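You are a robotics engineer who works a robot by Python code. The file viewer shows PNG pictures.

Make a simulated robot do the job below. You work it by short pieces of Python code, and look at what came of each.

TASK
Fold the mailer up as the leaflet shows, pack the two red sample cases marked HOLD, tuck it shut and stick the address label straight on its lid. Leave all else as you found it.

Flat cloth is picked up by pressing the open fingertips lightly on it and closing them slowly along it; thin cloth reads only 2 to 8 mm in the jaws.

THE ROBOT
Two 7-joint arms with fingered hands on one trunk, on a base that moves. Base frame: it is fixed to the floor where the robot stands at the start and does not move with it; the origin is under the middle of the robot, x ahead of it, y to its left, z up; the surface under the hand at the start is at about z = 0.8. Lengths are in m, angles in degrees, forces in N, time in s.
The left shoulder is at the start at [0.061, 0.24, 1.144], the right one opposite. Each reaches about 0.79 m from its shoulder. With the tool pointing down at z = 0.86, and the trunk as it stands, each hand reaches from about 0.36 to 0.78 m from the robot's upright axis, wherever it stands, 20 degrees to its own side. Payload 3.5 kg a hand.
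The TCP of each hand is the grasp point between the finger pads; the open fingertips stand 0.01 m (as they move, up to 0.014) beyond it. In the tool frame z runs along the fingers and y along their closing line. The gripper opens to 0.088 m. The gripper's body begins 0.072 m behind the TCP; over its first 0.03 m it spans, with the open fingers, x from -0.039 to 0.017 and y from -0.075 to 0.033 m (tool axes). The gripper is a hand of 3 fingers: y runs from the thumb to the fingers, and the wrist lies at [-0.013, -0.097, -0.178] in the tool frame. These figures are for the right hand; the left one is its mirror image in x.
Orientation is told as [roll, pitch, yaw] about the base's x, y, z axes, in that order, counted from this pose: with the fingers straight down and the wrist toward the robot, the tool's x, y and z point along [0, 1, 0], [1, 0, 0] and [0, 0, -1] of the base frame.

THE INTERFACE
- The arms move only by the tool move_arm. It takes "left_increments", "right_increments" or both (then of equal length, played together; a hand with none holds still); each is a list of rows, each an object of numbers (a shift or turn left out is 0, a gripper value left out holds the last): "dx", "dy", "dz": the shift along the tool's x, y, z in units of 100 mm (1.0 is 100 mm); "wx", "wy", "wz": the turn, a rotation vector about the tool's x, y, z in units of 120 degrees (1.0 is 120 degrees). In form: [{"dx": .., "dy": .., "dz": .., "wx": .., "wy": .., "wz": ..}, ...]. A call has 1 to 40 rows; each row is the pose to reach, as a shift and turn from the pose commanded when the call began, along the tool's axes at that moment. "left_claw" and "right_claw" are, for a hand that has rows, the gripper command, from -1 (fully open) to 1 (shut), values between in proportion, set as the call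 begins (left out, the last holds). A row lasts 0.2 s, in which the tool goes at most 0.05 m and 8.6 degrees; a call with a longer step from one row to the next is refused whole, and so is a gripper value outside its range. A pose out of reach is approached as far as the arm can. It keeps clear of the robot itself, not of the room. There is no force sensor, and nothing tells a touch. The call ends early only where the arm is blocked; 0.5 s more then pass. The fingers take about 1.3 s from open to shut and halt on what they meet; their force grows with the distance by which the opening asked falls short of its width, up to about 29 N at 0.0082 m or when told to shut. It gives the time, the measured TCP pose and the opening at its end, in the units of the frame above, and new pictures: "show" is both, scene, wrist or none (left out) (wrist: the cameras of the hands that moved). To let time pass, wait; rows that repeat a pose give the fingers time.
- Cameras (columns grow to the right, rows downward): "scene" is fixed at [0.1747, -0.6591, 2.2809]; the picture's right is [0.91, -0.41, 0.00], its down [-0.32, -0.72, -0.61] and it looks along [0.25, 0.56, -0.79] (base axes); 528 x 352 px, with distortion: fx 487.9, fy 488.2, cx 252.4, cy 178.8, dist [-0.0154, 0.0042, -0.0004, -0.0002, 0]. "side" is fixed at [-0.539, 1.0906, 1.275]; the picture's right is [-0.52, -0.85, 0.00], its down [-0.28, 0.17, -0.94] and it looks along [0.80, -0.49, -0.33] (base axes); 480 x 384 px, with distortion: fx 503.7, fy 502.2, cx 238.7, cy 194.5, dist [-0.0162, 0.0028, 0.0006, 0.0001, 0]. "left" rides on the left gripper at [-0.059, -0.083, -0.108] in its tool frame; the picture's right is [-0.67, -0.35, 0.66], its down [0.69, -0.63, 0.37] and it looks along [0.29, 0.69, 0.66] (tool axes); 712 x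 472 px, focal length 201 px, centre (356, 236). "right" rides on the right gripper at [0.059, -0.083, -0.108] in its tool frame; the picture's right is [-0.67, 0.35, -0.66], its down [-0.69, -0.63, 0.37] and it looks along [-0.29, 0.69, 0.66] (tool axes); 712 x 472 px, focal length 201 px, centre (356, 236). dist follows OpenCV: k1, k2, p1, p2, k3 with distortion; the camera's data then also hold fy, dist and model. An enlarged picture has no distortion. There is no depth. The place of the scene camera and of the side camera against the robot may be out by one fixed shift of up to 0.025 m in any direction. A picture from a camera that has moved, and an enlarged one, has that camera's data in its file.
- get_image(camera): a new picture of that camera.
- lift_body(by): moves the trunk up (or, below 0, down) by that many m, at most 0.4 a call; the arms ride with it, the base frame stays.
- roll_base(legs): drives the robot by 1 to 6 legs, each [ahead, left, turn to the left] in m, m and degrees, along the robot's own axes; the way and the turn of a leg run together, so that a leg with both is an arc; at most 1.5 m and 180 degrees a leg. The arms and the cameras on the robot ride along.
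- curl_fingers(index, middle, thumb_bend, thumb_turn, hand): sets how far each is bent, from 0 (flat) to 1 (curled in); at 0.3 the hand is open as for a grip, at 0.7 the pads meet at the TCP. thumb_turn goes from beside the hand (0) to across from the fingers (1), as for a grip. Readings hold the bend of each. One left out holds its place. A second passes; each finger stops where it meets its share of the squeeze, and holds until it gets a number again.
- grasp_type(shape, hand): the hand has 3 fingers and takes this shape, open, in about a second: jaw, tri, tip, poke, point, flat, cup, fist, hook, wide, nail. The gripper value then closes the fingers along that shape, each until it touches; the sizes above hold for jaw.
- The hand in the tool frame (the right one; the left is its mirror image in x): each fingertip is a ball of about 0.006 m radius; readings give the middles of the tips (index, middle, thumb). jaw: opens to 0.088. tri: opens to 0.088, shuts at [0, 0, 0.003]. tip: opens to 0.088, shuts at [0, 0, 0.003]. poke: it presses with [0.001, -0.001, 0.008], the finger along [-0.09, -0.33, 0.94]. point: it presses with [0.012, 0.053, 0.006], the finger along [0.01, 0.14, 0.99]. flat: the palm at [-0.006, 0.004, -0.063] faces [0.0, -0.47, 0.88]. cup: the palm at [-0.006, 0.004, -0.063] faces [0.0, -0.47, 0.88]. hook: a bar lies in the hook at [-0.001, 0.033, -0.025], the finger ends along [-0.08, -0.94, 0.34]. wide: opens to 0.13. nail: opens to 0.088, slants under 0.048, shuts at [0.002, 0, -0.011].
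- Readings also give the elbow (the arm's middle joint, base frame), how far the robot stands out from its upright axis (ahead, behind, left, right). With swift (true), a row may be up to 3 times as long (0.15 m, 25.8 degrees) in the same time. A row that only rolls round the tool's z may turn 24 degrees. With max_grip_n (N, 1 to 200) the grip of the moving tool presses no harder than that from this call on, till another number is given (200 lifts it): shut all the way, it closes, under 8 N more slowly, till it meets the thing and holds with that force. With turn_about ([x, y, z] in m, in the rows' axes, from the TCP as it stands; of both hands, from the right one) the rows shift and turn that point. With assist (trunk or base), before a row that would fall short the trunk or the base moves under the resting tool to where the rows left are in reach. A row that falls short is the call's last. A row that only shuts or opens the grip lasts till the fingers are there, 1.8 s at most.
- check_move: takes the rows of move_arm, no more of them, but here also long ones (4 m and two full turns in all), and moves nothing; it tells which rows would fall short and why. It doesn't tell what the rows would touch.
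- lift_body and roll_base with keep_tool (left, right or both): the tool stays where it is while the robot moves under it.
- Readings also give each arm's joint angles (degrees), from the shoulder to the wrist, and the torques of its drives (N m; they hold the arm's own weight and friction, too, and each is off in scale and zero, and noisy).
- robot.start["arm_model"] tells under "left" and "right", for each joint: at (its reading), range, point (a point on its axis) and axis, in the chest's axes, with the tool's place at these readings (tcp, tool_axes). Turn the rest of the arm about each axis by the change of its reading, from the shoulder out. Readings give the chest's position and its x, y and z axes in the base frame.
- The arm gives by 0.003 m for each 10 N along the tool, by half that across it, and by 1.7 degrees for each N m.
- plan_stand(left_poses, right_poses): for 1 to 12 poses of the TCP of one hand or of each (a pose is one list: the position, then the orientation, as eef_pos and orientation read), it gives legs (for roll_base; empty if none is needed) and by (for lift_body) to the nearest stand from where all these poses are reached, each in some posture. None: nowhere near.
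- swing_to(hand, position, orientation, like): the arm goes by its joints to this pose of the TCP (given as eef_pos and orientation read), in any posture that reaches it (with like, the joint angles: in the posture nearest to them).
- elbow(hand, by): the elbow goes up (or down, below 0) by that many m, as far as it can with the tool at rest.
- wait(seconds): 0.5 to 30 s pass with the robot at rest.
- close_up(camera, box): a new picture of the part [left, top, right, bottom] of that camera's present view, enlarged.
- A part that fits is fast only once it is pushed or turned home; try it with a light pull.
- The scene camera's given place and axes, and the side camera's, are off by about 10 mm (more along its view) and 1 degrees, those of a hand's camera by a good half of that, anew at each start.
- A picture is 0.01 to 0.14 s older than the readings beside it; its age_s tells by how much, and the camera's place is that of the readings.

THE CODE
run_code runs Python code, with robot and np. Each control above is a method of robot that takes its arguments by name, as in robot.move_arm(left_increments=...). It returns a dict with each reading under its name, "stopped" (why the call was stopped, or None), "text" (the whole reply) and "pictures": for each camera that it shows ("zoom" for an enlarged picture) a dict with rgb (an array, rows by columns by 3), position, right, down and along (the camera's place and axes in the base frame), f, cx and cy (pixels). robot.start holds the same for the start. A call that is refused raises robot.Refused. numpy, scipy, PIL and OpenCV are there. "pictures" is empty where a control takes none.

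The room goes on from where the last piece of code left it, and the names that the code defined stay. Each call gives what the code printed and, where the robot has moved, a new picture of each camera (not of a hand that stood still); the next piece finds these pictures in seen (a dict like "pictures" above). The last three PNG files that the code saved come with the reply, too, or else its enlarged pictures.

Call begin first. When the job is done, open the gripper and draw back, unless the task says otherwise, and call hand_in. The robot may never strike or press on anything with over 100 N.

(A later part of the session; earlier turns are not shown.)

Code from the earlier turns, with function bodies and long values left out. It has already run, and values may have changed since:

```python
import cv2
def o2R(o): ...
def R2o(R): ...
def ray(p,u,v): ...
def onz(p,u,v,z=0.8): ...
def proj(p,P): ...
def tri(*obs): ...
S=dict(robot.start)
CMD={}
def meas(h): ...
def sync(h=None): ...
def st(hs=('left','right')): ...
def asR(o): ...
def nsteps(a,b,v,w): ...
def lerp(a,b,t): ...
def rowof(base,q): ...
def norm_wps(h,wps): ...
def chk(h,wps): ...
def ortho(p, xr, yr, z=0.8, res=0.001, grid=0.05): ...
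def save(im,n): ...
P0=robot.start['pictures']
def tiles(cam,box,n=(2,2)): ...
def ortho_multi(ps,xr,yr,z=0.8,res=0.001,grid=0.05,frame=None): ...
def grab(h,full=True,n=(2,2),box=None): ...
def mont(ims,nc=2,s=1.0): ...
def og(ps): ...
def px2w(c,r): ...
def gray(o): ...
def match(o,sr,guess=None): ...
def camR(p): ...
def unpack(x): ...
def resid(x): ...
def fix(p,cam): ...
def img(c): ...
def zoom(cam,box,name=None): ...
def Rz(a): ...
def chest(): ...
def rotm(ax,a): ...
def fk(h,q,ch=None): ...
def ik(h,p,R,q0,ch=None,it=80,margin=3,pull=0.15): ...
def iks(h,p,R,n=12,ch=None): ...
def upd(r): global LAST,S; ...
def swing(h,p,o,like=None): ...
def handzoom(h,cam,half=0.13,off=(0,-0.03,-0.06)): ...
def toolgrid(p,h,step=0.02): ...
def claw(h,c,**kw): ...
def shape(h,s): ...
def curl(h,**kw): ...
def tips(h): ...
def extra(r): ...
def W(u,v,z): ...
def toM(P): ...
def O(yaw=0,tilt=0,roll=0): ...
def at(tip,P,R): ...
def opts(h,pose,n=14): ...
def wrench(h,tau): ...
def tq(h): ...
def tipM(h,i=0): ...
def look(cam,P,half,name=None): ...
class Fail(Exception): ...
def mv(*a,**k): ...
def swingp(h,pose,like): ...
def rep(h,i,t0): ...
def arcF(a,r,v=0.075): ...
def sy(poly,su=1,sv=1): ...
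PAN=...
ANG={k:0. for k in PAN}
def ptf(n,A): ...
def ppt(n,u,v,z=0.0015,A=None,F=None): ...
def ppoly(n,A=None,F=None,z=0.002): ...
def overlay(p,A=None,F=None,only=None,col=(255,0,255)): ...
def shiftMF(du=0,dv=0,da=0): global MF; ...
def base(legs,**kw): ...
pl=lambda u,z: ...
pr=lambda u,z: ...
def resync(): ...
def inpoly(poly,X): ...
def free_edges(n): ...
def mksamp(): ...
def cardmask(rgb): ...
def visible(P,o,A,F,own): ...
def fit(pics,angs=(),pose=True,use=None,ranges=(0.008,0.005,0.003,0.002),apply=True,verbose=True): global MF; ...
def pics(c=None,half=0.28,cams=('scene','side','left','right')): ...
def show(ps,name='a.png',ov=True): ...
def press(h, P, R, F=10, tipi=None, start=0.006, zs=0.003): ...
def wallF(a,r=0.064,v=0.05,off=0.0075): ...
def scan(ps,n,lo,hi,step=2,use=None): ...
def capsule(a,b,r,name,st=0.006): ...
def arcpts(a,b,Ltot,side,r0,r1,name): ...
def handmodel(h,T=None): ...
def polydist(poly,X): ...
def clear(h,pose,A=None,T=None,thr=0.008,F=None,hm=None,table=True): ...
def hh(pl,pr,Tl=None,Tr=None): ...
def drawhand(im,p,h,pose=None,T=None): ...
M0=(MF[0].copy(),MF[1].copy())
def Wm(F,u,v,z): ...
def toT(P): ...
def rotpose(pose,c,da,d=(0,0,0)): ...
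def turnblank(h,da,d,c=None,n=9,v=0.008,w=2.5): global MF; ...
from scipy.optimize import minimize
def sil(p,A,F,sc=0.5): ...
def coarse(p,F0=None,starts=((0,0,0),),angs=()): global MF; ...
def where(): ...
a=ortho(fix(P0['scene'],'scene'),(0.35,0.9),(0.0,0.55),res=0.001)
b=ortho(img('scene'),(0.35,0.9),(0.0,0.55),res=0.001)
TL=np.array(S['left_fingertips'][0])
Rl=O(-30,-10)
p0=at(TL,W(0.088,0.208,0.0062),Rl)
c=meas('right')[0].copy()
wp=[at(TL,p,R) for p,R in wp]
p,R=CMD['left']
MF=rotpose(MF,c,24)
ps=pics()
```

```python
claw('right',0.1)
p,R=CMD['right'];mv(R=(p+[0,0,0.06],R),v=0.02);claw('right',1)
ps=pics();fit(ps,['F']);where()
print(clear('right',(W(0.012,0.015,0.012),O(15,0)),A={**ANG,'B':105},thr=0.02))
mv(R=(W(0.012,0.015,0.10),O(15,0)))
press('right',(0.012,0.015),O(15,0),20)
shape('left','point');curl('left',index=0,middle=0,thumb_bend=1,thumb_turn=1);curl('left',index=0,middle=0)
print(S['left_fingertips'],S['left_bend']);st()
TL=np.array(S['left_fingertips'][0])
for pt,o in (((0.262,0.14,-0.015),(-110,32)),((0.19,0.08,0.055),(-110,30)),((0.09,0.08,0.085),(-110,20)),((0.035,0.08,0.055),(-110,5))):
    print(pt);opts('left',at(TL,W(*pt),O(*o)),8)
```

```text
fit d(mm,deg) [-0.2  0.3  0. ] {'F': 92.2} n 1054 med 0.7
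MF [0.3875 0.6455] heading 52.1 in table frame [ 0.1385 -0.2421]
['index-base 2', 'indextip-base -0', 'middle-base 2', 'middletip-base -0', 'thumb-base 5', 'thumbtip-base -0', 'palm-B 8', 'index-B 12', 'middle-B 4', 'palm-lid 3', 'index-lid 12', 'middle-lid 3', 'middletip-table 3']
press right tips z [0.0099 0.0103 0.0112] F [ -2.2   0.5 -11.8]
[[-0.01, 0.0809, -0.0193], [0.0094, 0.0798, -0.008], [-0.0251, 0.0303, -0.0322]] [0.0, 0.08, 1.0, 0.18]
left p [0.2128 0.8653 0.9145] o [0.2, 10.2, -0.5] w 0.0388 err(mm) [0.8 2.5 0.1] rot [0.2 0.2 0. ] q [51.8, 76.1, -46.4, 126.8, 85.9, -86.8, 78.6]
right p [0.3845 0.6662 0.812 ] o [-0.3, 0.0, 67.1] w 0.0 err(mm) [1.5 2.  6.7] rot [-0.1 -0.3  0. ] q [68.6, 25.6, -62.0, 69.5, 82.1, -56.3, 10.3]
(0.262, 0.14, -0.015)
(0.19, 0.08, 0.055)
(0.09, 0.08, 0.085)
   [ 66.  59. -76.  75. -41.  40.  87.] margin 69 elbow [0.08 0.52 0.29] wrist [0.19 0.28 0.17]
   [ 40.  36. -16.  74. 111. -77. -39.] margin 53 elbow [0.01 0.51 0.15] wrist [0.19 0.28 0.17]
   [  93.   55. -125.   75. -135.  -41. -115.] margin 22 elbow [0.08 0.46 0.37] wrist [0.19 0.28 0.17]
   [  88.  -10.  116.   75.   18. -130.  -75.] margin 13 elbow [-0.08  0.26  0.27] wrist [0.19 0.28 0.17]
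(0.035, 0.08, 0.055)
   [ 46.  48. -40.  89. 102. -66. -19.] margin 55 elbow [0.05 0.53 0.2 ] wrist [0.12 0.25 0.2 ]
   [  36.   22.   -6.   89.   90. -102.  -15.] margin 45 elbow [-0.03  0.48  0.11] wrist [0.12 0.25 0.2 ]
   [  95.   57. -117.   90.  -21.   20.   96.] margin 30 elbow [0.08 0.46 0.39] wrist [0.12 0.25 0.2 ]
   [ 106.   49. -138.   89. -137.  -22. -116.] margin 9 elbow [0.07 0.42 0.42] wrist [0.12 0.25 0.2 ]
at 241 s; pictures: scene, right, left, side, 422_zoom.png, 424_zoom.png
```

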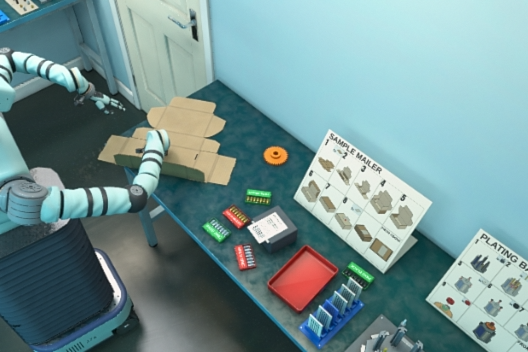

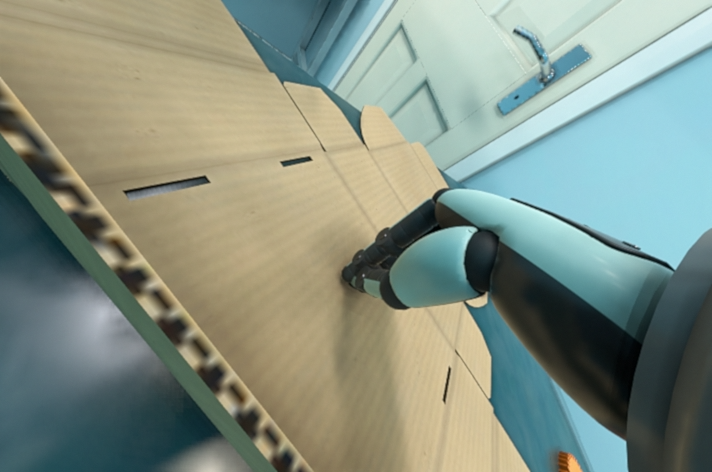

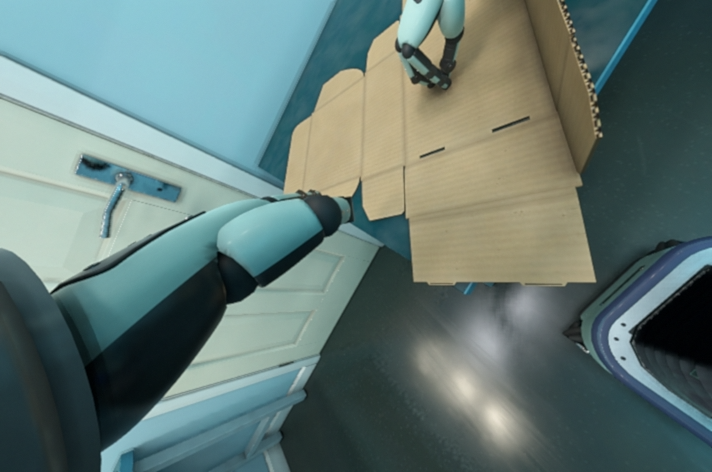

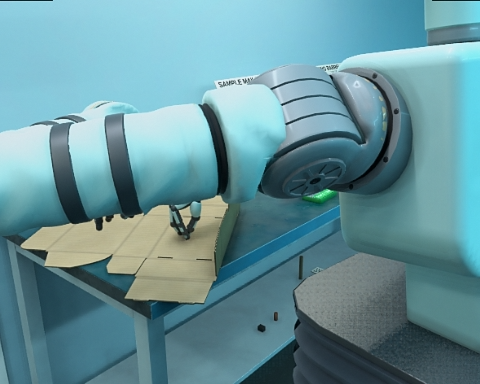

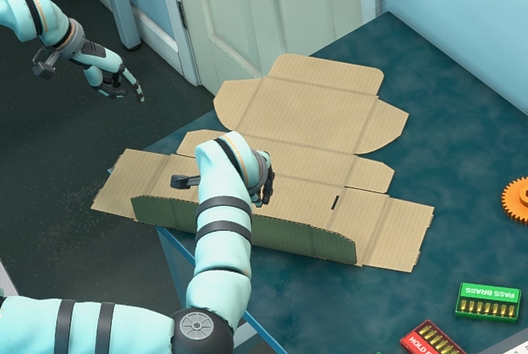

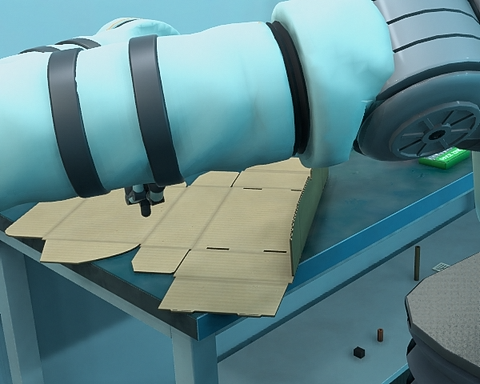

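```python
curl('left',thumb_bend=0.85,thumb_turn=1);print(S['left_fingertips'],S['left_bend'])
b=S['robot x, y, heading'];print(toT([b[0],b[1],.8]),S['trunk travel left (down, up)'],S['chest position'])
def chest_if(da,dl,dh,dz):
    b=S['robot x, y, heading'];c=np.array([b[0],b[1],0]);cp,cR=chest()
    return c+Rz(b[2])@[da,dl,0]+Rz(dh)@(cp-c)+[0,0,dz],Rz(dh)@cR
PL=[at(TL,W(*pt),O(*o)) for pt,o in (((0.275,0.19,-0.015),(-105,32)),((0.262,0.14,-0.015),(-105,32)),((0.19,0.08,0.055),(-110,30)),((0.09,0.08,0.085),(-110,20)),((0.035,0.08,0.055),(-110,5)))]
PR=[CMD['right'],(W(0.0,-0.16,0.012),O(30))]
for sh in ((0.09,0.03,0,0),(0.09,0.05,0,-0.08),(0.10,0.10,0,-0.08),(0.10,0.12,-8,-0.08)):
    ch=chest_if(*sh);print(sh)
    for h,Ps,q in (('left',PL,[55,35,-30,50,110,-77,-39]),('right',PR,S['right_joint angles'])):
        for p,R in Ps:
            q,e,m,pts=ik(h,p,R,q,ch);print('  ',h,np.round(q),round(e,3),'elbow T',np.round(toT(pts[3]),2),'wrist T',np.round(toT(pts[5]),2))
```

```text
[[-0.01, 0.0809, -0.0193], [0.0094, 0.0895, -0.0157], [-0.0424, 0.0172, -0.0194]] [0.0, 0.0, 0.98, 0.3]
[-0.435  -0.1567  0.    ] [-0.225, 0.23] [-0.1671, 0.552, 1.1491]
(0.09, 0.03, 0, 0)
   left [  48.   31.   40.   13.   99. -105.  -85.] 0.0 elbow T [-0.01  0.19  0.18] wrist T [0.21 0.3  0.03]
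   left [  49.   24.   46.   22.   89. -103.  -80.] 0.0 elbow T [-0.01  0.16  0.16] wrist T [0.23 0.25 0.03]
   left [  35.   17.   17.   65.  105. -100.  -50.] 0.0 elbow T [-0.07  0.14  0.1 ] wrist T [0.22 0.16 0.1 ]
   left [ 23.  29.  -6. 100.  99. -85. -24.] 0.0 elbow T [-0.12  0.2   0.1 ] wrist T [0.14 0.09 0.17]
   left [ 28.  40. -25. 112.  88. -81.  -2.] 0.0 elbow T [-0.09  0.24  0.13] wrist T [0.1  0.03 0.2 ]
   right [ 60.  38. -65.  97.  70. -59.  29.] 0.0 elbow T [-0.08 -0.53  0.21] wrist T [ 0.09 -0.3   0.18]
   right [ 57.  34. -37.  62. 104. -78. -31.] 0.0 elbow T [-0.08 -0.53  0.2 ] wrist T [ 0.2  -0.47  0.19]
(0.09, 0.05, 0, -0.08)
   left [  33.   29.   22.   58.  118. -104.  -54.] 0.0 elbow T [-0.07  0.22  0.04] wrist T [0.21 0.3  0.03]
   left [  36.   23.   22.   58.  111. -101.  -53.] 0.0 elbow T [-0.06  0.19  0.04] wrist T [0.23 0.25 0.03]
   left [ 35.  25.   7.  80. 110. -94. -36.] 0.0 elbow T [-0.06  0.19  0.04] wrist T [0.22 0.16 0.1 ]
   left [ 31.  38. -11. 109. 102. -83.  -9.] 0.0 elbow T [-0.07  0.25  0.06] wrist T [0.14 0.09 0.17]
   left [ 42.  49. -31. 118.  95. -81.  12.] 0.0 elbow T [-0.04  0.27  0.11] wrist T [0.1  0.03 0.2 ]
   right [ 66.  45. -61. 106.  81. -66.  33.] 0.0 elbow T [-0.07 -0.54  0.18] wrist T [ 0.09 -0.3   0.18]
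   right [ 61.  41. -35.  70. 111. -87. -21.] 0.0 elbow T [-0.08 -0.54  0.16] wrist T [ 0.2  -0.47  0.19]
(0.1, 0.1, 0, -0.08)
   left [ 27.  27.  14.  70. 116. -94. -51.] 0.0 elbow T [-0.08  0.27  0.02] wrist T [0.21 0.3  0.03]
   left [ 31.  22.  13.  69. 109. -91. -51.] 0.0 elbow T [-0.06  0.23  0.02] wrist T [0.23 0.25 0.03]
   left [ 34.  23.  -0.  86. 105. -86. -33.] 0.0 elbow T [-0.05  0.23  0.03] wrist T [0.22 0.16 0.1 ]
   left [ 34.  35. -18. 112.  94. -79.  -3.] 0.0 elbow T [-0.05  0.28  0.05] wrist T [0.14 0.09 0.17]
   left [ 47.  44. -38. 119.  88. -81.  21.] 0.0 elbow T [0.   0.29 0.11] wrist T [0.1  0.03 0.2 ]
   right [ 62.  54. -59. 111.  84. -64.  29.] 0.0 elbow T [-0.09 -0.53  0.19] wrist T [ 0.09 -0.3   0.18]
   right [ 57.  46. -31.  71. 115. -90. -24.] 0.0 elbow T [-0.09 -0.51  0.16] wrist T [ 0.2  -0.47  0.19]
(0.1, 0.12, -8, -0.08)
   left [ 16.  30.  18.  80. 118. -89. -50.] 0.0 elbow T [-0.08  0.29  0.01] wrist T [0.21 0.3  0.03]
   left [ 21.  25.  17.  80. 110. -87. -48.] 0.0 elbow T [-0.06  0.25  0.01] wrist T [0.23 0.25 0.03]
   left [ 25.  28.   4.  95. 104. -82. -30.] 0.0 elbow T [-0.04  0.25  0.02] wrist T [0.22 0.16 0.1 ]
   left [ 26.  40. -13. 119.  90. -76.   2.] 0.0 elbow T [-0.02  0.3   0.05] wrist T [0.14 0.09 0.17]
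   left [ 40.  49. -33. 126.  85. -81.  28.] 0.0 elbow T [0.03 0.3  0.11] wrist T [0.1  0.03 0.2 ]
   right [ 66.  45. -60. 103.  88. -65.  20.] 0.0 elbow T [-0.12 -0.51  0.18] wrist T [ 0.09 -0.3   0.18]
   right [ 65.  33. -29.  57. 112. -97. -30.] 0.0 elbow T [-0.09 -0.47  0.16] wrist T [ 0.2  -0.47  0.19]
at 242 s; pictures: scene, left, side
```

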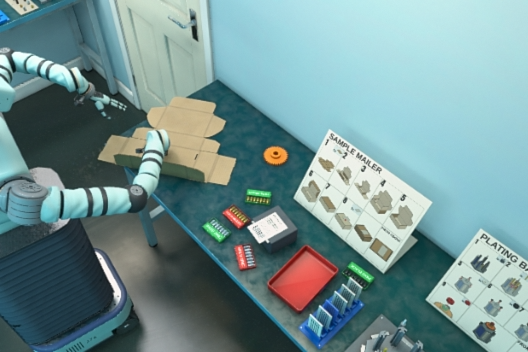

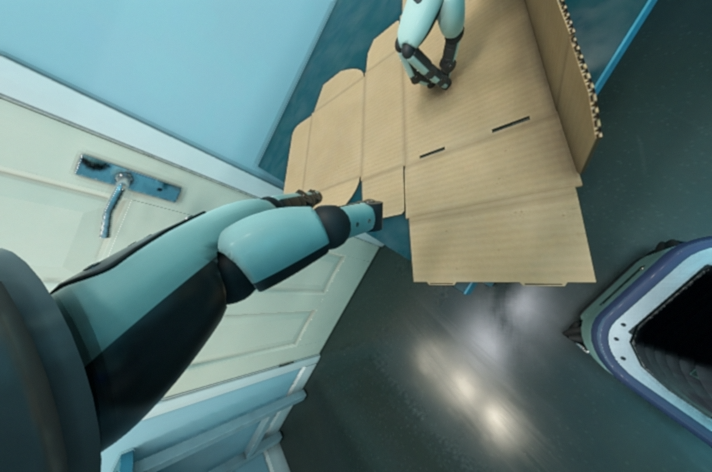

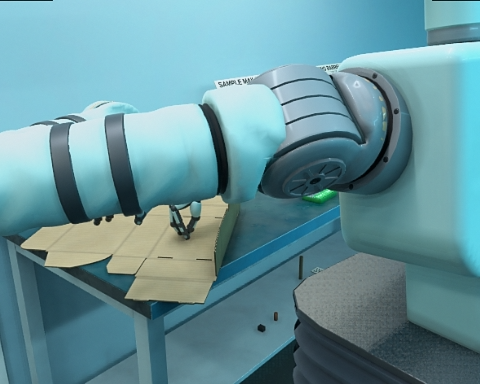

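```python
shape('left','poke');curl('left',index=0,middle=0);curl('left',index=0,middle=0);print(S['left_fingertips'],S['left_bend'])
TL=np.array(S['left_fingertips'][0])
mv(L=at(TL,W(0.24,0.24,0.10),O(-95,20)))
p,R=CMD['right'];mv(R=(p+[0,0,0.02],R))
base([[0.09,0.09,0]],keep_tool='both')
upd(robot.lift_body(by=-0.05,keep_tool='both'));st();print(S['chest position'],S['chest axes'],S['stands out'])
sync()
press('right',(0.012,0.015),O(15,0),20)
ps=pics();fit(ps,['F']);show(ps)
```

```text
[[-0.0096, 0.0726, -0.0123], [0.009, 0.0685, -0.0059], [-0.007, 0.0001, -0.0333]] [0.07, 0.17, 1.0, 0.97]
robot [-0.107, 0.6497, 10.2] in M [-0.3007  0.3926  0.    ]
left p [0.3061 1.0346 0.8668] o [0.1, -19.7, -42.7] w 0.0676 err(mm) [0.7 1.6 3.2] rot [0.3 0.2 0.3] q [13.0, 83.0, -10.9, 111.9, 128.4, -41.1, -37.2]
right p [0.3835 0.6668 0.8263] o [-0.3, 0.1, 67.2] w 0.0 err(mm) [0.5 2.6 1. ] rot [-0.2 -0.2  0.1] q [65.0, 54.0, -57.6, 114.2, 81.1, -66.5, 33.3]
[-0.0724, 0.6599, 1.0932] [[0.963, 0.1698, -0.2093], [-0.1738, 0.9848, -0.0009], [0.206, 0.0372, 0.9779]] [0.539, 0.251, 0.603, 0.484]
press right tips z [0.0093 0.0092 0.0107] F [ -2.7   0.7 -16.8]
fit d(mm,deg) [ 0.4  0.6 -0. ] {'F': 92.4} n 897 med 0.6
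at 257 s; pictures: scene, left, side, a.png
```

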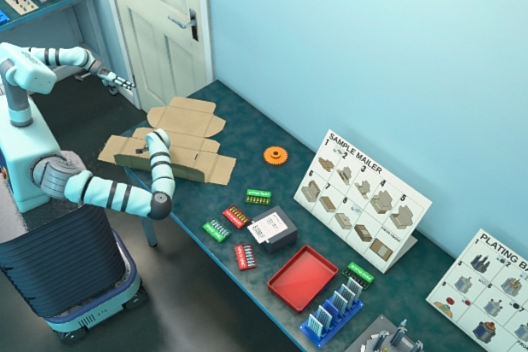

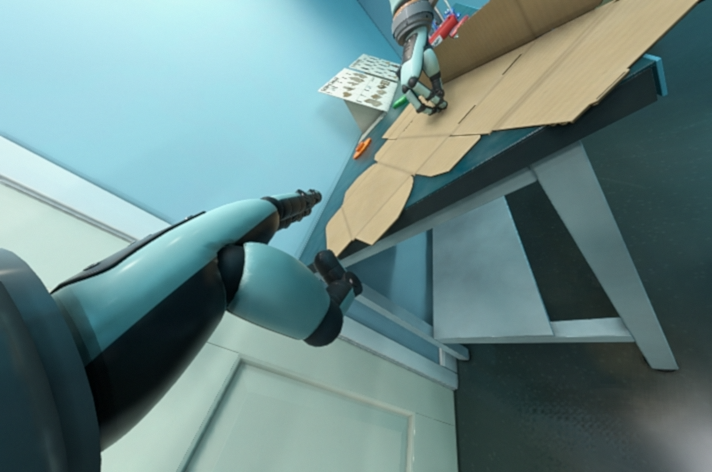

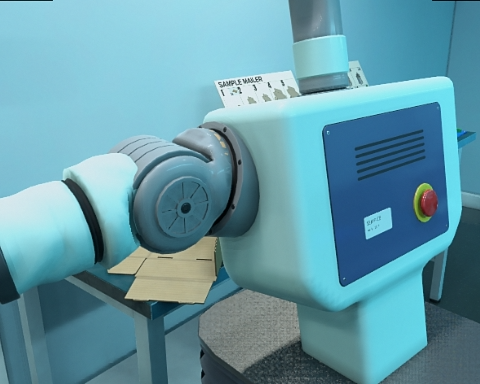

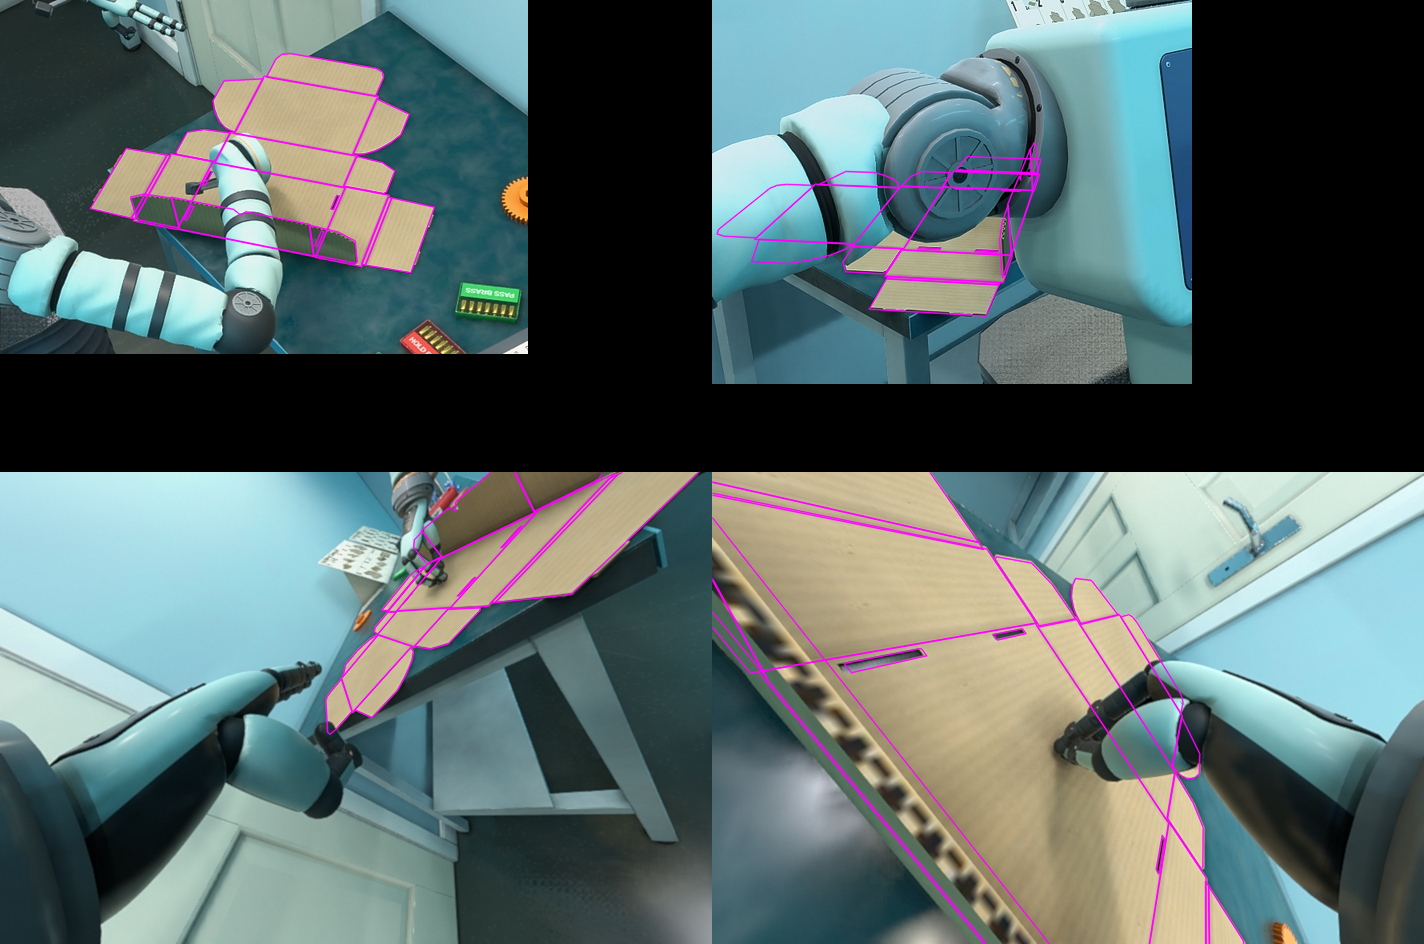

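```python
curl('left',index=0,middle=0);print(S['left_fingertips'])
TL=np.array(S['left_fingertips'][0]);Rl=O(-103,33)
def tclear(h,pose,T=None):
    P,r,nm=handmodel(h,T);Q=toT(P@pose[1].T+pose[0])
    d=np.linalg.norm(np.c_[np.maximum(-Q[:,0],0),np.maximum(Q[:,1],0),np.maximum(Q[:,2],0)],axis=1)-r;i=d.argmin();return nm[i],round(d[i]*1000)
wp=[at(TL,W(0.255,0.21,0.03),Rl),at(TL,W(0.255,0.20,-0.016),Rl),at(TL,W(0.245,0.145,-0.016),Rl)]
for q in wp: print(clear('left',q,table=False),tclear('left',q))
chk('left',wp)
mv(L=wp[:2],v=0.02);sync('left');mv(L=wp[2],v=0.012);t0=tq('left');st(['left'])
mv(L=[at(TL,W(0.245,0.14,0.02),Rl),at(TL,W(0.238,0.125,0.055),Rl)],v=0.008);rep('left',0,t0)
ANG['B']=15;ANG['lid']=4;ANG['dL']=3
ps=pics(W(0.1,0,0.04));fit(ps,['B','lid','dL'],ranges=(0.015,0.008,0.004,0.002));show(ps)
```

```text
[[-0.0103, 0.0812, -0.0212], [0.0083, 0.0885, -0.0159], [-0.007, 0.0001, -0.0333]]
[] ('middletip', 73)
[] ('middletip', 59)
['index-dL -2', 'middle-dL 3'] ('middletip', 7)
every row is in reach
left fingertips at the last pose, as now bent (base frame): [[0.425, 0.929, 0.783], [0.445, 0.934, 0.783], [0.38, 0.989, 0.749]]
left p [0.3966 0.981  0.7222] o [0.1, -33.0, -51.2] w 0.0676 err(mm) [0.5 2.  0.2] rot [ 0.1 -0.1 -0.2] q [29.0, 44.1, -19.2, 74.7, 133.7, -58.1, -68.8]
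[0.2386 0.1258 0.0643] [-0.0104, 0.0866, -0.0297] F [ 1.3 -0.8  2.2]
fit d(mm,deg) [-0.6 -0.3 -0.1] {'B': 18.3, 'lid': 7.4, 'dL': 2.7} n 755 med 0.51
at 264 s; pictures: scene, left, side, a.png
```

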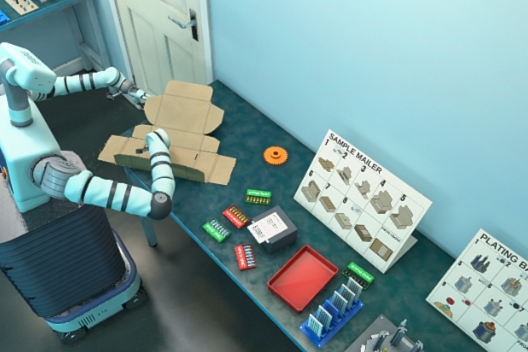

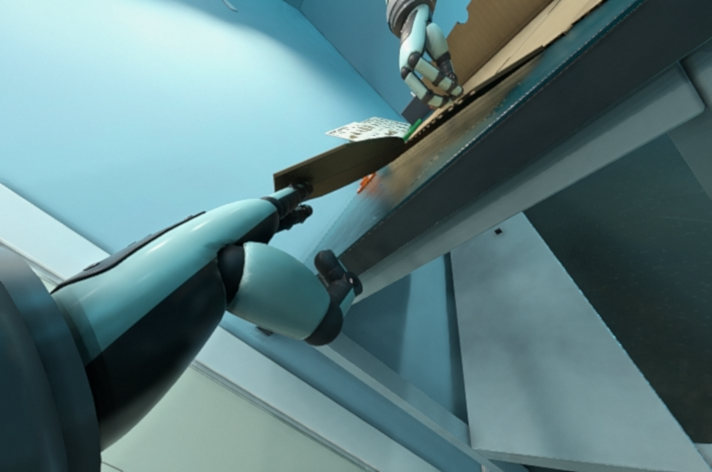

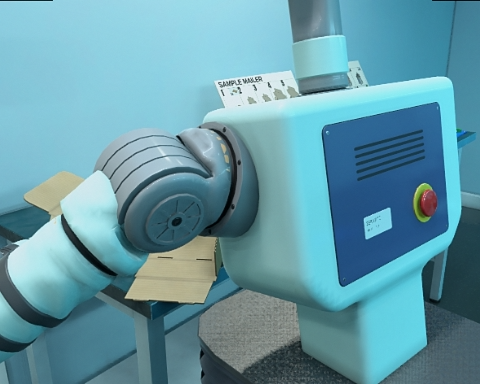

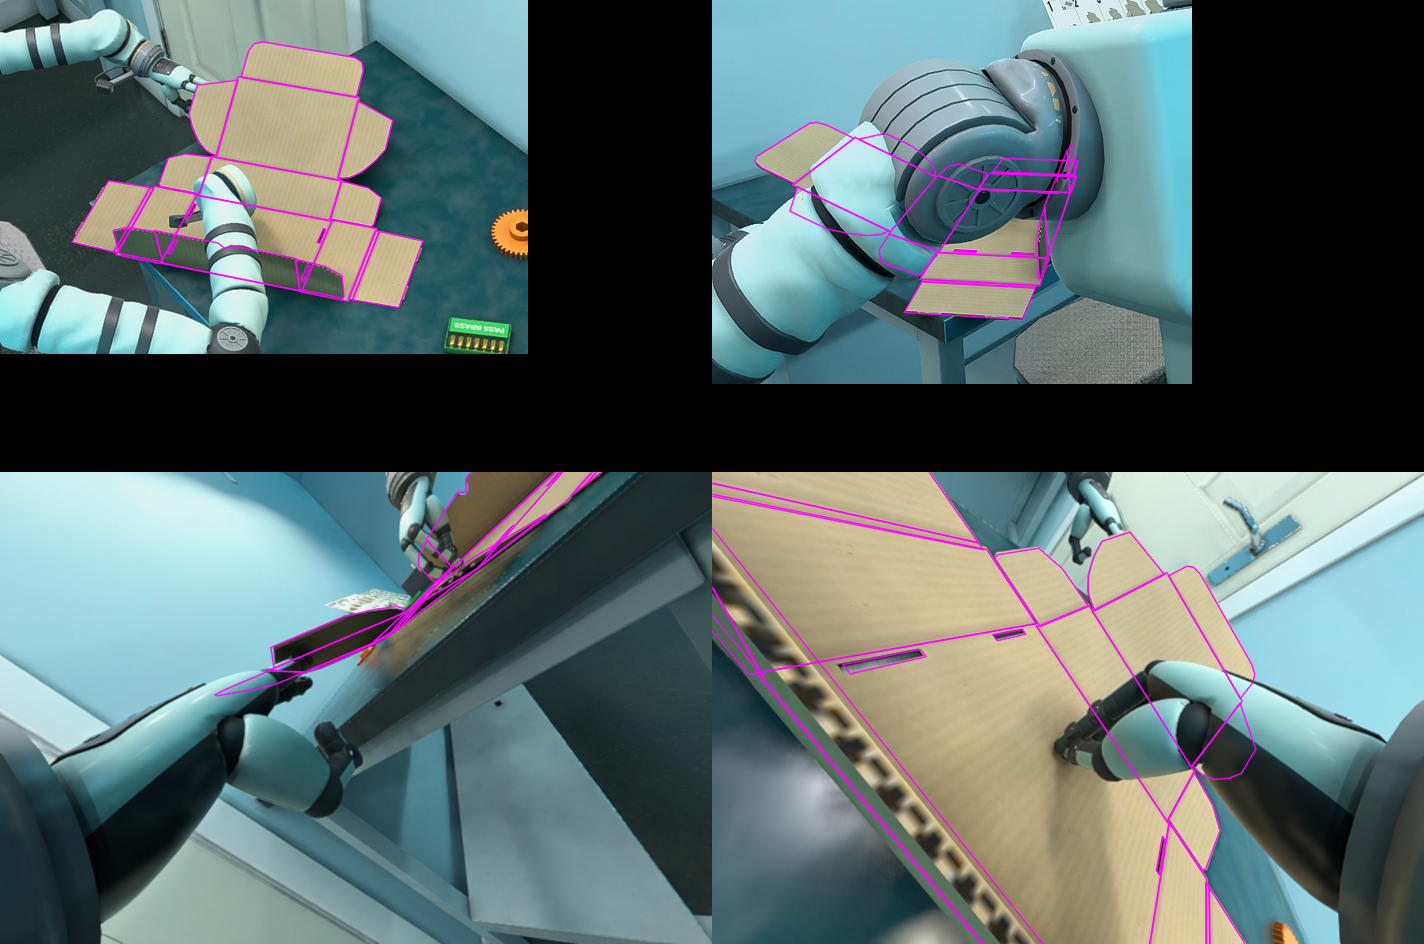

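```python
TL=np.array(S['left_fingertips'][0]);print(S['left_fingertips'])
def wallB(a,s,v=0.08,off=0.009):
    a=np.radians(a);return W(0.074+s*np.cos(a)+off*np.sin(a),v,0.0015+s*np.sin(a)-off*np.cos(a))
PB=[(32,0.17,0.10,-105,33),(45,0.135,0.085,-108,32),(60,0.108,0.08,-110,30),(75,0.092,0.08,-110,26),(90,0.085,0.08,-110,20),(103,0.08,0.08,-110,15)]
WB=[]
for a,s,v,y,t in PB:
    q=at(TL,wallB(a,s,v),O(y,t));WB.append(q)
    A={**ANG,'B':a,'lid':0,'dL':0}
    print(a,clear('left',q,A,table=False),tclear('left',q),hh(q,CMD['right']),[c for c in clear('right',meas('right'),A,table=False) if 'base' not in c])
chk('left',WB)
```

```text
[[-0.0104, 0.0866, -0.0297], [0.0093, 0.0882, -0.015], [-0.007, 0.0001, -0.0333]]
32 ['index-lid -1', 'indextip-lid 2', 'index-dL -2', 'indextip-dL 2'] ('thumb', 45) (187, 'indextip', 'middle') []
45 ['index-lid -0', 'indextip-lid 2', 'index-dL 1'] ('thumb', 29) (140, 'indextip', 'middle') []
60 ['index-lid 1', 'indextip-lid 2', 'index-dL 4'] ('thumb', 28) (102, 'indextip', 'palm') []
75 ['index-lid 2', 'indextip-lid 2', 'index-dL 6'] ('thumb', 33) (77, 'indextip', 'palm') []
90 ['index-lid 2', 'indextip-lid 2'] ('thumb', 42) (59, 'indextip', 'palm') []
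103 ['indextip-B 5', 'index-lid 3', 'indextip-lid 2'] ('thumb', 46) (46, 'indextip', 'palm') ['middle-B 5', 'palm-lid 5', 'middle-lid 5']
every row is in reach
left fingertips at the last pose, as now bent (base frame): [[0.366, 0.747, 0.881], [0.384, 0.753, 0.868], [0.323, 0.821, 0.862]]
at 264 s; pictures: scene, side
```

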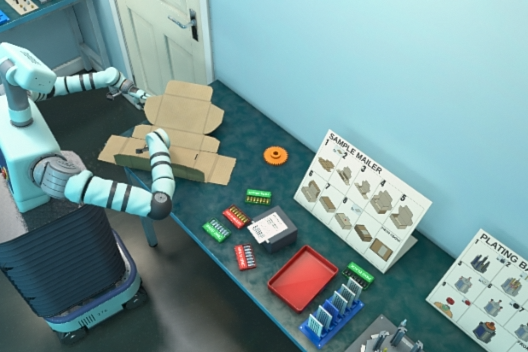

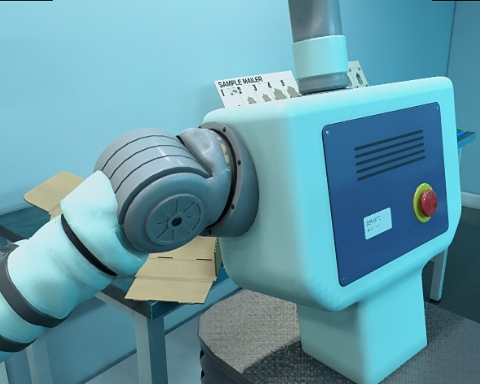

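```python
for q in WB[:4]:
    mv(L=q,v=0.012);rep('left',0,t0)
ANG.update(B=70,lid=8,dL=0)
ps=pics(W(0.07,0,0.1));fit(ps,['B','lid','dL'],ranges=(0.02,0.012,0.008,0.004,0.002));show(ps)
```

```text
[0.227  0.1004 0.0708] [-0.0085, 0.0811, -0.0212] F [ 1.3 -0.3  3.6]
[0.1817 0.0887 0.0672] [-0.0077, 0.0712, -0.0115] F [ 0.3 -3.3  0.8]
[0.1366 0.0821 0.0835] [-0.0122, 0.0839, -0.0243] F [-1.8 -2.4  0.6]
[0.1095 0.0848 0.0663] [-0.0126, 0.0725, -0.0135] F [-2.5 -5.3 -1.2]
fit d(mm,deg) [0.1 0.3 0. ] {'B': 62.9, 'lid': 0.2, 'dL': -3.7} n 709 med 0.64
at 270 s; pictures: scene, left, side, a.png
```

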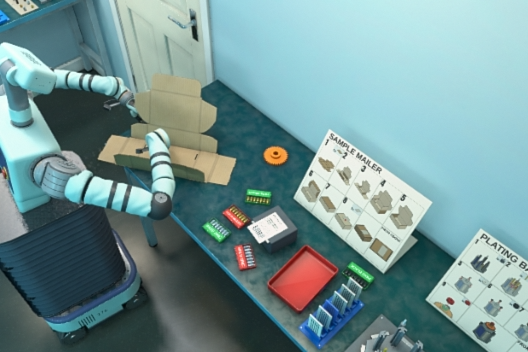

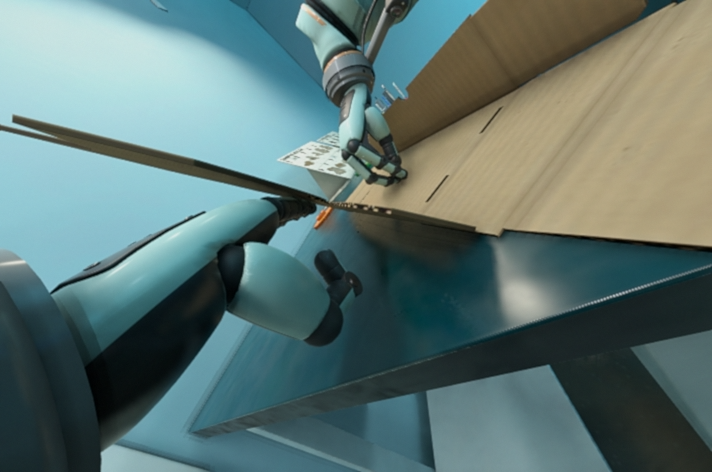

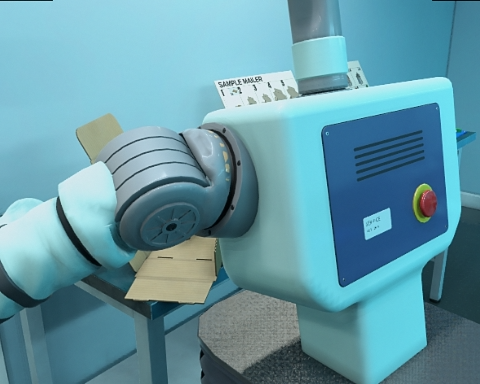

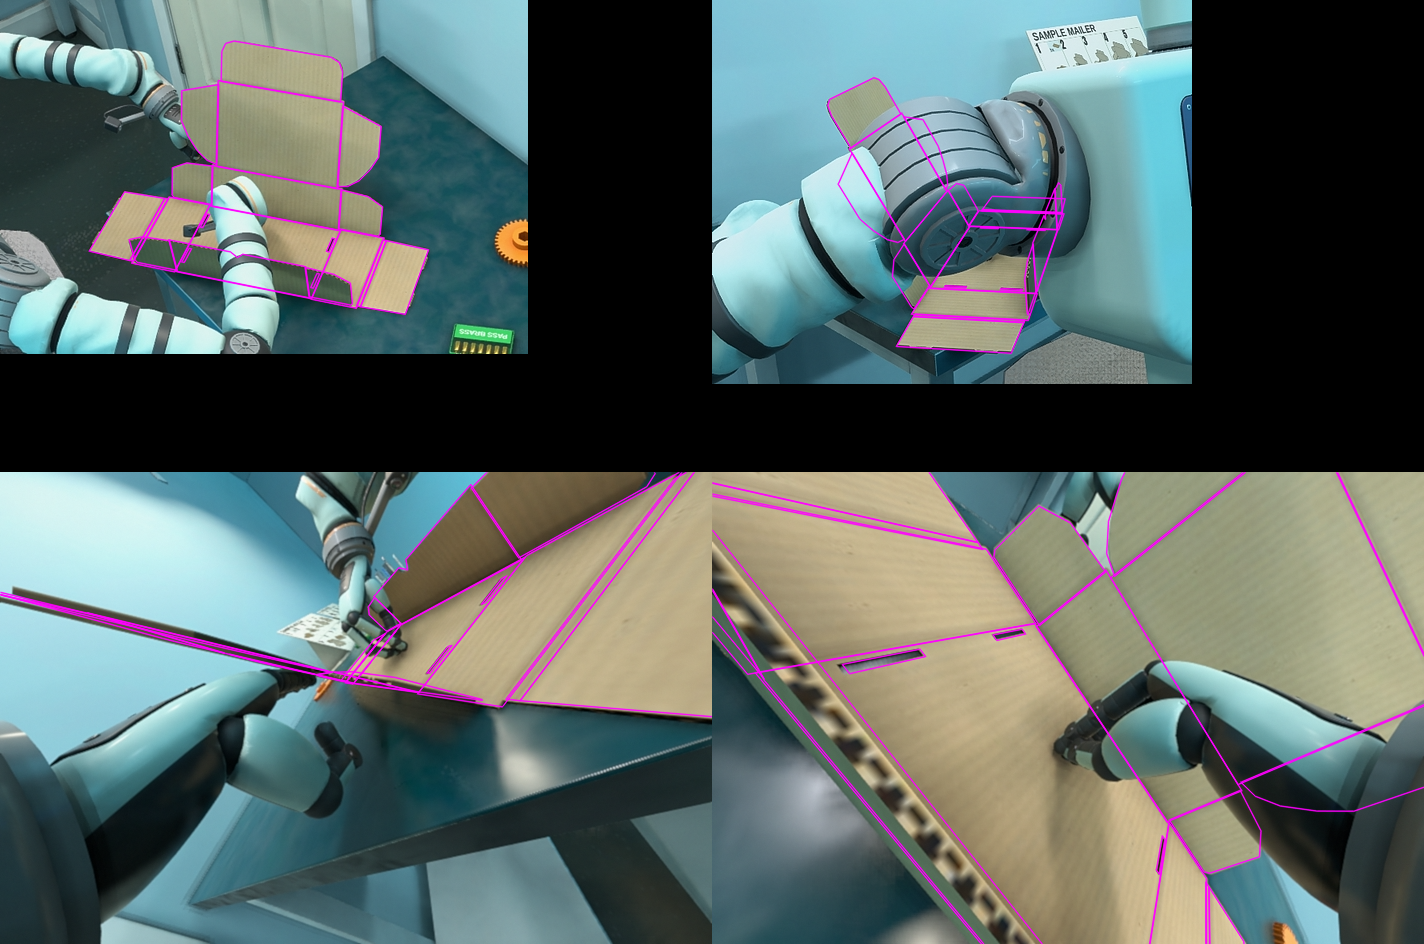

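```python
curl('left',index=0.1,middle=0.1)
for k in range(3):
    upd(robot.wait(seconds=0.5));print(S['left_fingertips'],S['left_bend'])
TL=np.array(S['left_fingertips'][0])
for a,s,v,y,t in [(72,0.08,0.08,-110,26),(85,0.075,0.08,-110,22),(97,0.07,0.08,-110,16)]:
    q=at(TL,wallB(a,s,v,0.008),O(y,t));A={**ANG,'B':a,'lid':0,'dL':0}
    print(a,clear('left',q,A,table=False),tclear('left',q))
    mv(L=q,v=0.012);rep('left',0,t0)
ANG.update(B=95,lid=0,dL=0)
ps=pics(W(0.07,0,0.1));fit(ps,['B','lid'],ranges=(0.02,0.012,0.008,0.004,0.002));show(ps)
```

```text
[[-0.0142, 0.0693, -0.0097], [0.009, 0.0775, -0.0064], [-0.007, 0.0001, -0.0333]] [0.12, 0.1, 1.0, 0.97]
[[-0.0142, 0.0693, -0.0097], [0.009, 0.0775, -0.0064], [-0.007, 0.0001, -0.0333]] [0.12, 0.1, 1.0, 0.97]
[[-0.0142, 0.0693, -0.0097], [0.009, 0.0775, -0.0064], [-0.007, 0.0001, -0.0333]] [0.12, 0.1, 1.0, 0.97]
72 ['index-B 7', 'indextip-B 4', 'index-lid -1', 'indextip-lid 1', 'index-dL 3'] ('thumb', 45)
[0.1075 0.0827 0.0715] [-0.0162, 0.0668, -0.0081] F [-0.5 -7.9  0.1]
85 ['index-B 2', 'indextip-B -1', 'index-lid -1', 'indextip-lid -1', 'index-dL 7'] ('thumb', 52)
[0.0904 0.081  0.074 ] [-0.0151, 0.0686, -0.0092] F [-1.9 -6.3 -1.7]
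97 ['index-B 1', 'indextip-B -0', 'index-lid 1', 'indextip-lid 0'] ('thumb', 59)
[0.0735 0.0798 0.0734] [-0.016, 0.0702, -0.0098] F [-1.6 -8.1 -3.2]
fit d(mm,deg) [-0.1 -0.1  0. ] {'B': 94.2, 'lid': 1.1} n 665 med 0.5
at 275 s; pictures: scene, left, side, a.png
```

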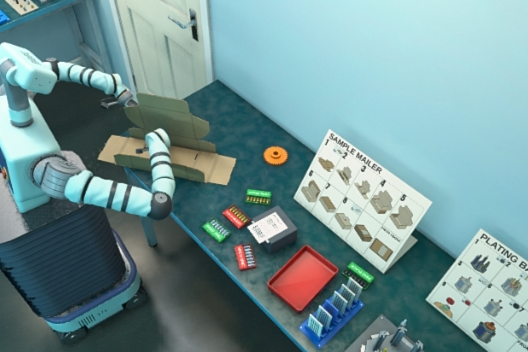

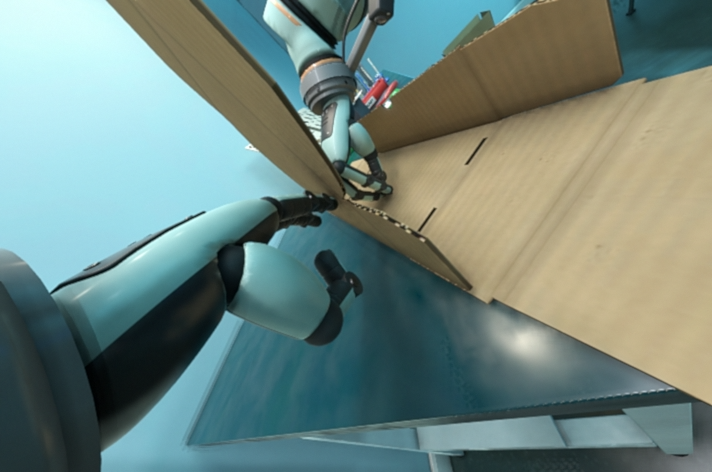

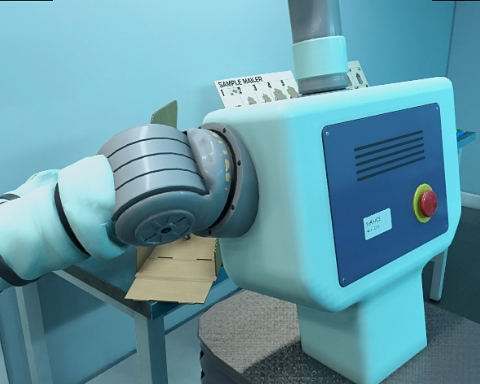

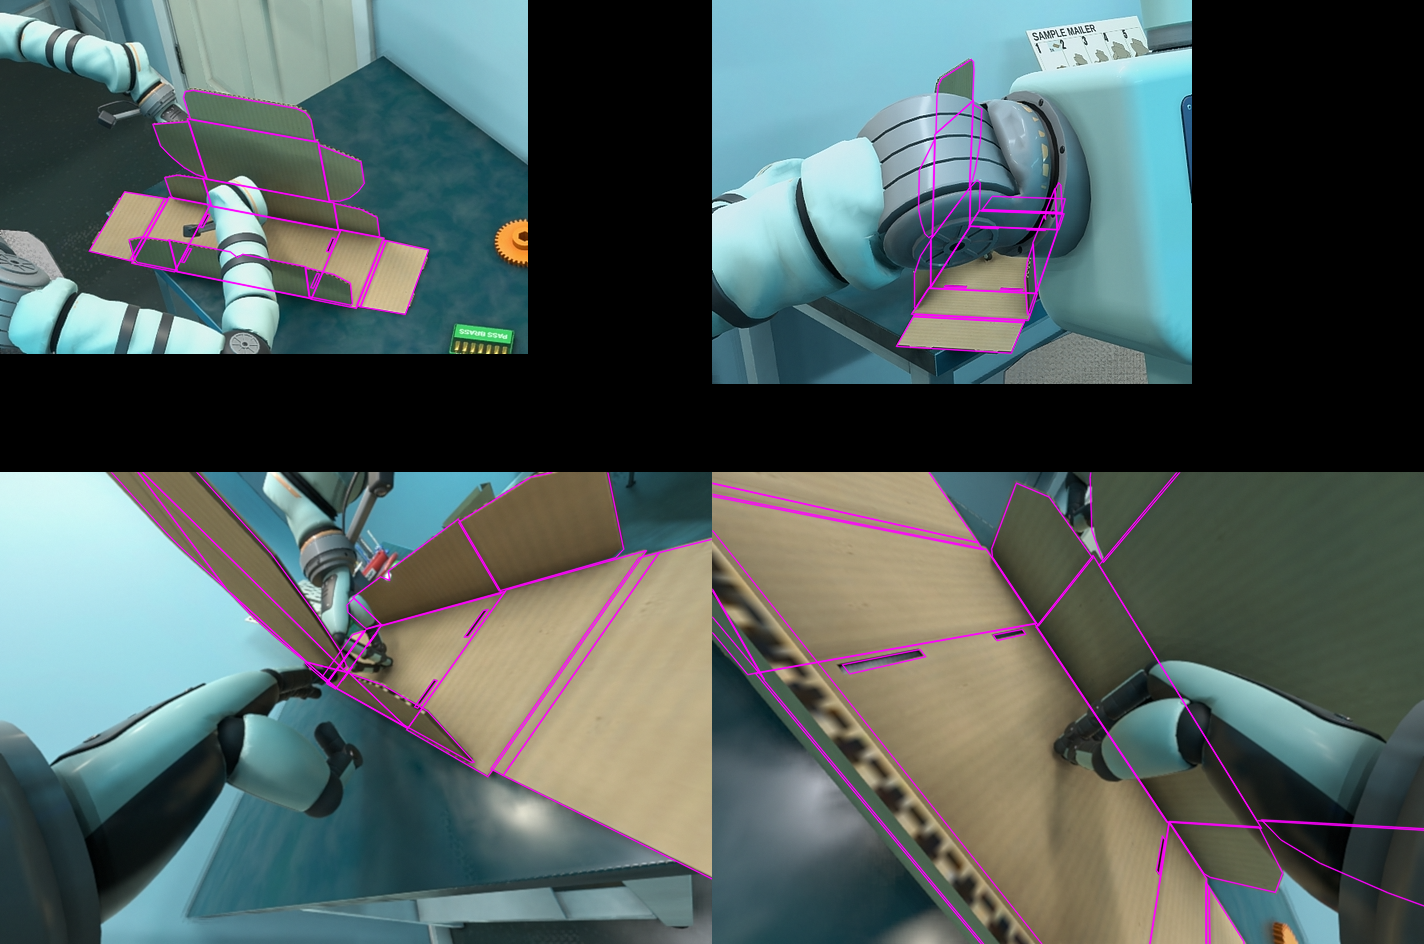

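```python
for a,s,v,y,t in [(85,0.075,0.08,-110,22),(65,0.085,0.08,-110,26),(38,0.125,0.08,-110,28)]:
    mv(L=at(TL,wallB(a,s,v,0.009),O(y,t)),v=0.015)
ps=pics(W(0.07,0,0.1));scan(ps,'B',30,70,use=['B','lid','dL','dR','tuck','eBL','eBR']);fit(ps,['B','lid']);
JAW=np.array([[0.005,0.0494,0.0018],[-0.0084,0.05,0.0033],[0.0001,-0.0505,0.0011]])
WIDE=np.array([[0.005,0.069,-0.0105],[-0.0085,0.0696,-0.0098],[-0.0021,-0.0709,-0.0115]])
A={**ANG,'B':137,'lid':3}
for nm,T in (('jaw',JAW),('wide',WIDE)):
  for u in (-0.04,-0.025):
    for y,t in ((0,0),(0,-6),(0,-12),(20,-6)):
        q=at(T[1],W(u,0.03,0.009),O(y,t))
        print(nm,u,y,t,[c for c in clear('right',q,A,T,thr=0.012,table=False) if 'base' not in c],tclear('right',q,T))
```

```text
Traceback (most recent call last):
  File "code53", line 4, in <module>
    ps=pics(W(0.07,0,0.1));scan(ps,'B',30,70,use=['B','lid','dL','dR','tuck','eBL','eBR']);fit(ps,['B','lid']);
                           ~~~~^^^^^^^^^^^^^^^^^^^^^^^^^^^^^^^^^^^^^^^^^^^^^^^^^^^^^^^^^^^
  File "code38", line 15, in scan
    sp=SAMP[k];R,t=ptf(k,A);P=MF[0]+(np.c_[sp[:,:2],np.full(len(sp),.0015)]@R.T+t)@MF[1].T;Tn=np.c_[sp[:,2:],np.zeros(len(sp))]@R.T@MF[1].T
                                           ~~^^^^^^
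IndexError: too many indices for array: array is 1-dimensional, but 2 were indexed
at 278 s; pictures: scene, left, side, 497_zoom.png, 499_zoom.png
```

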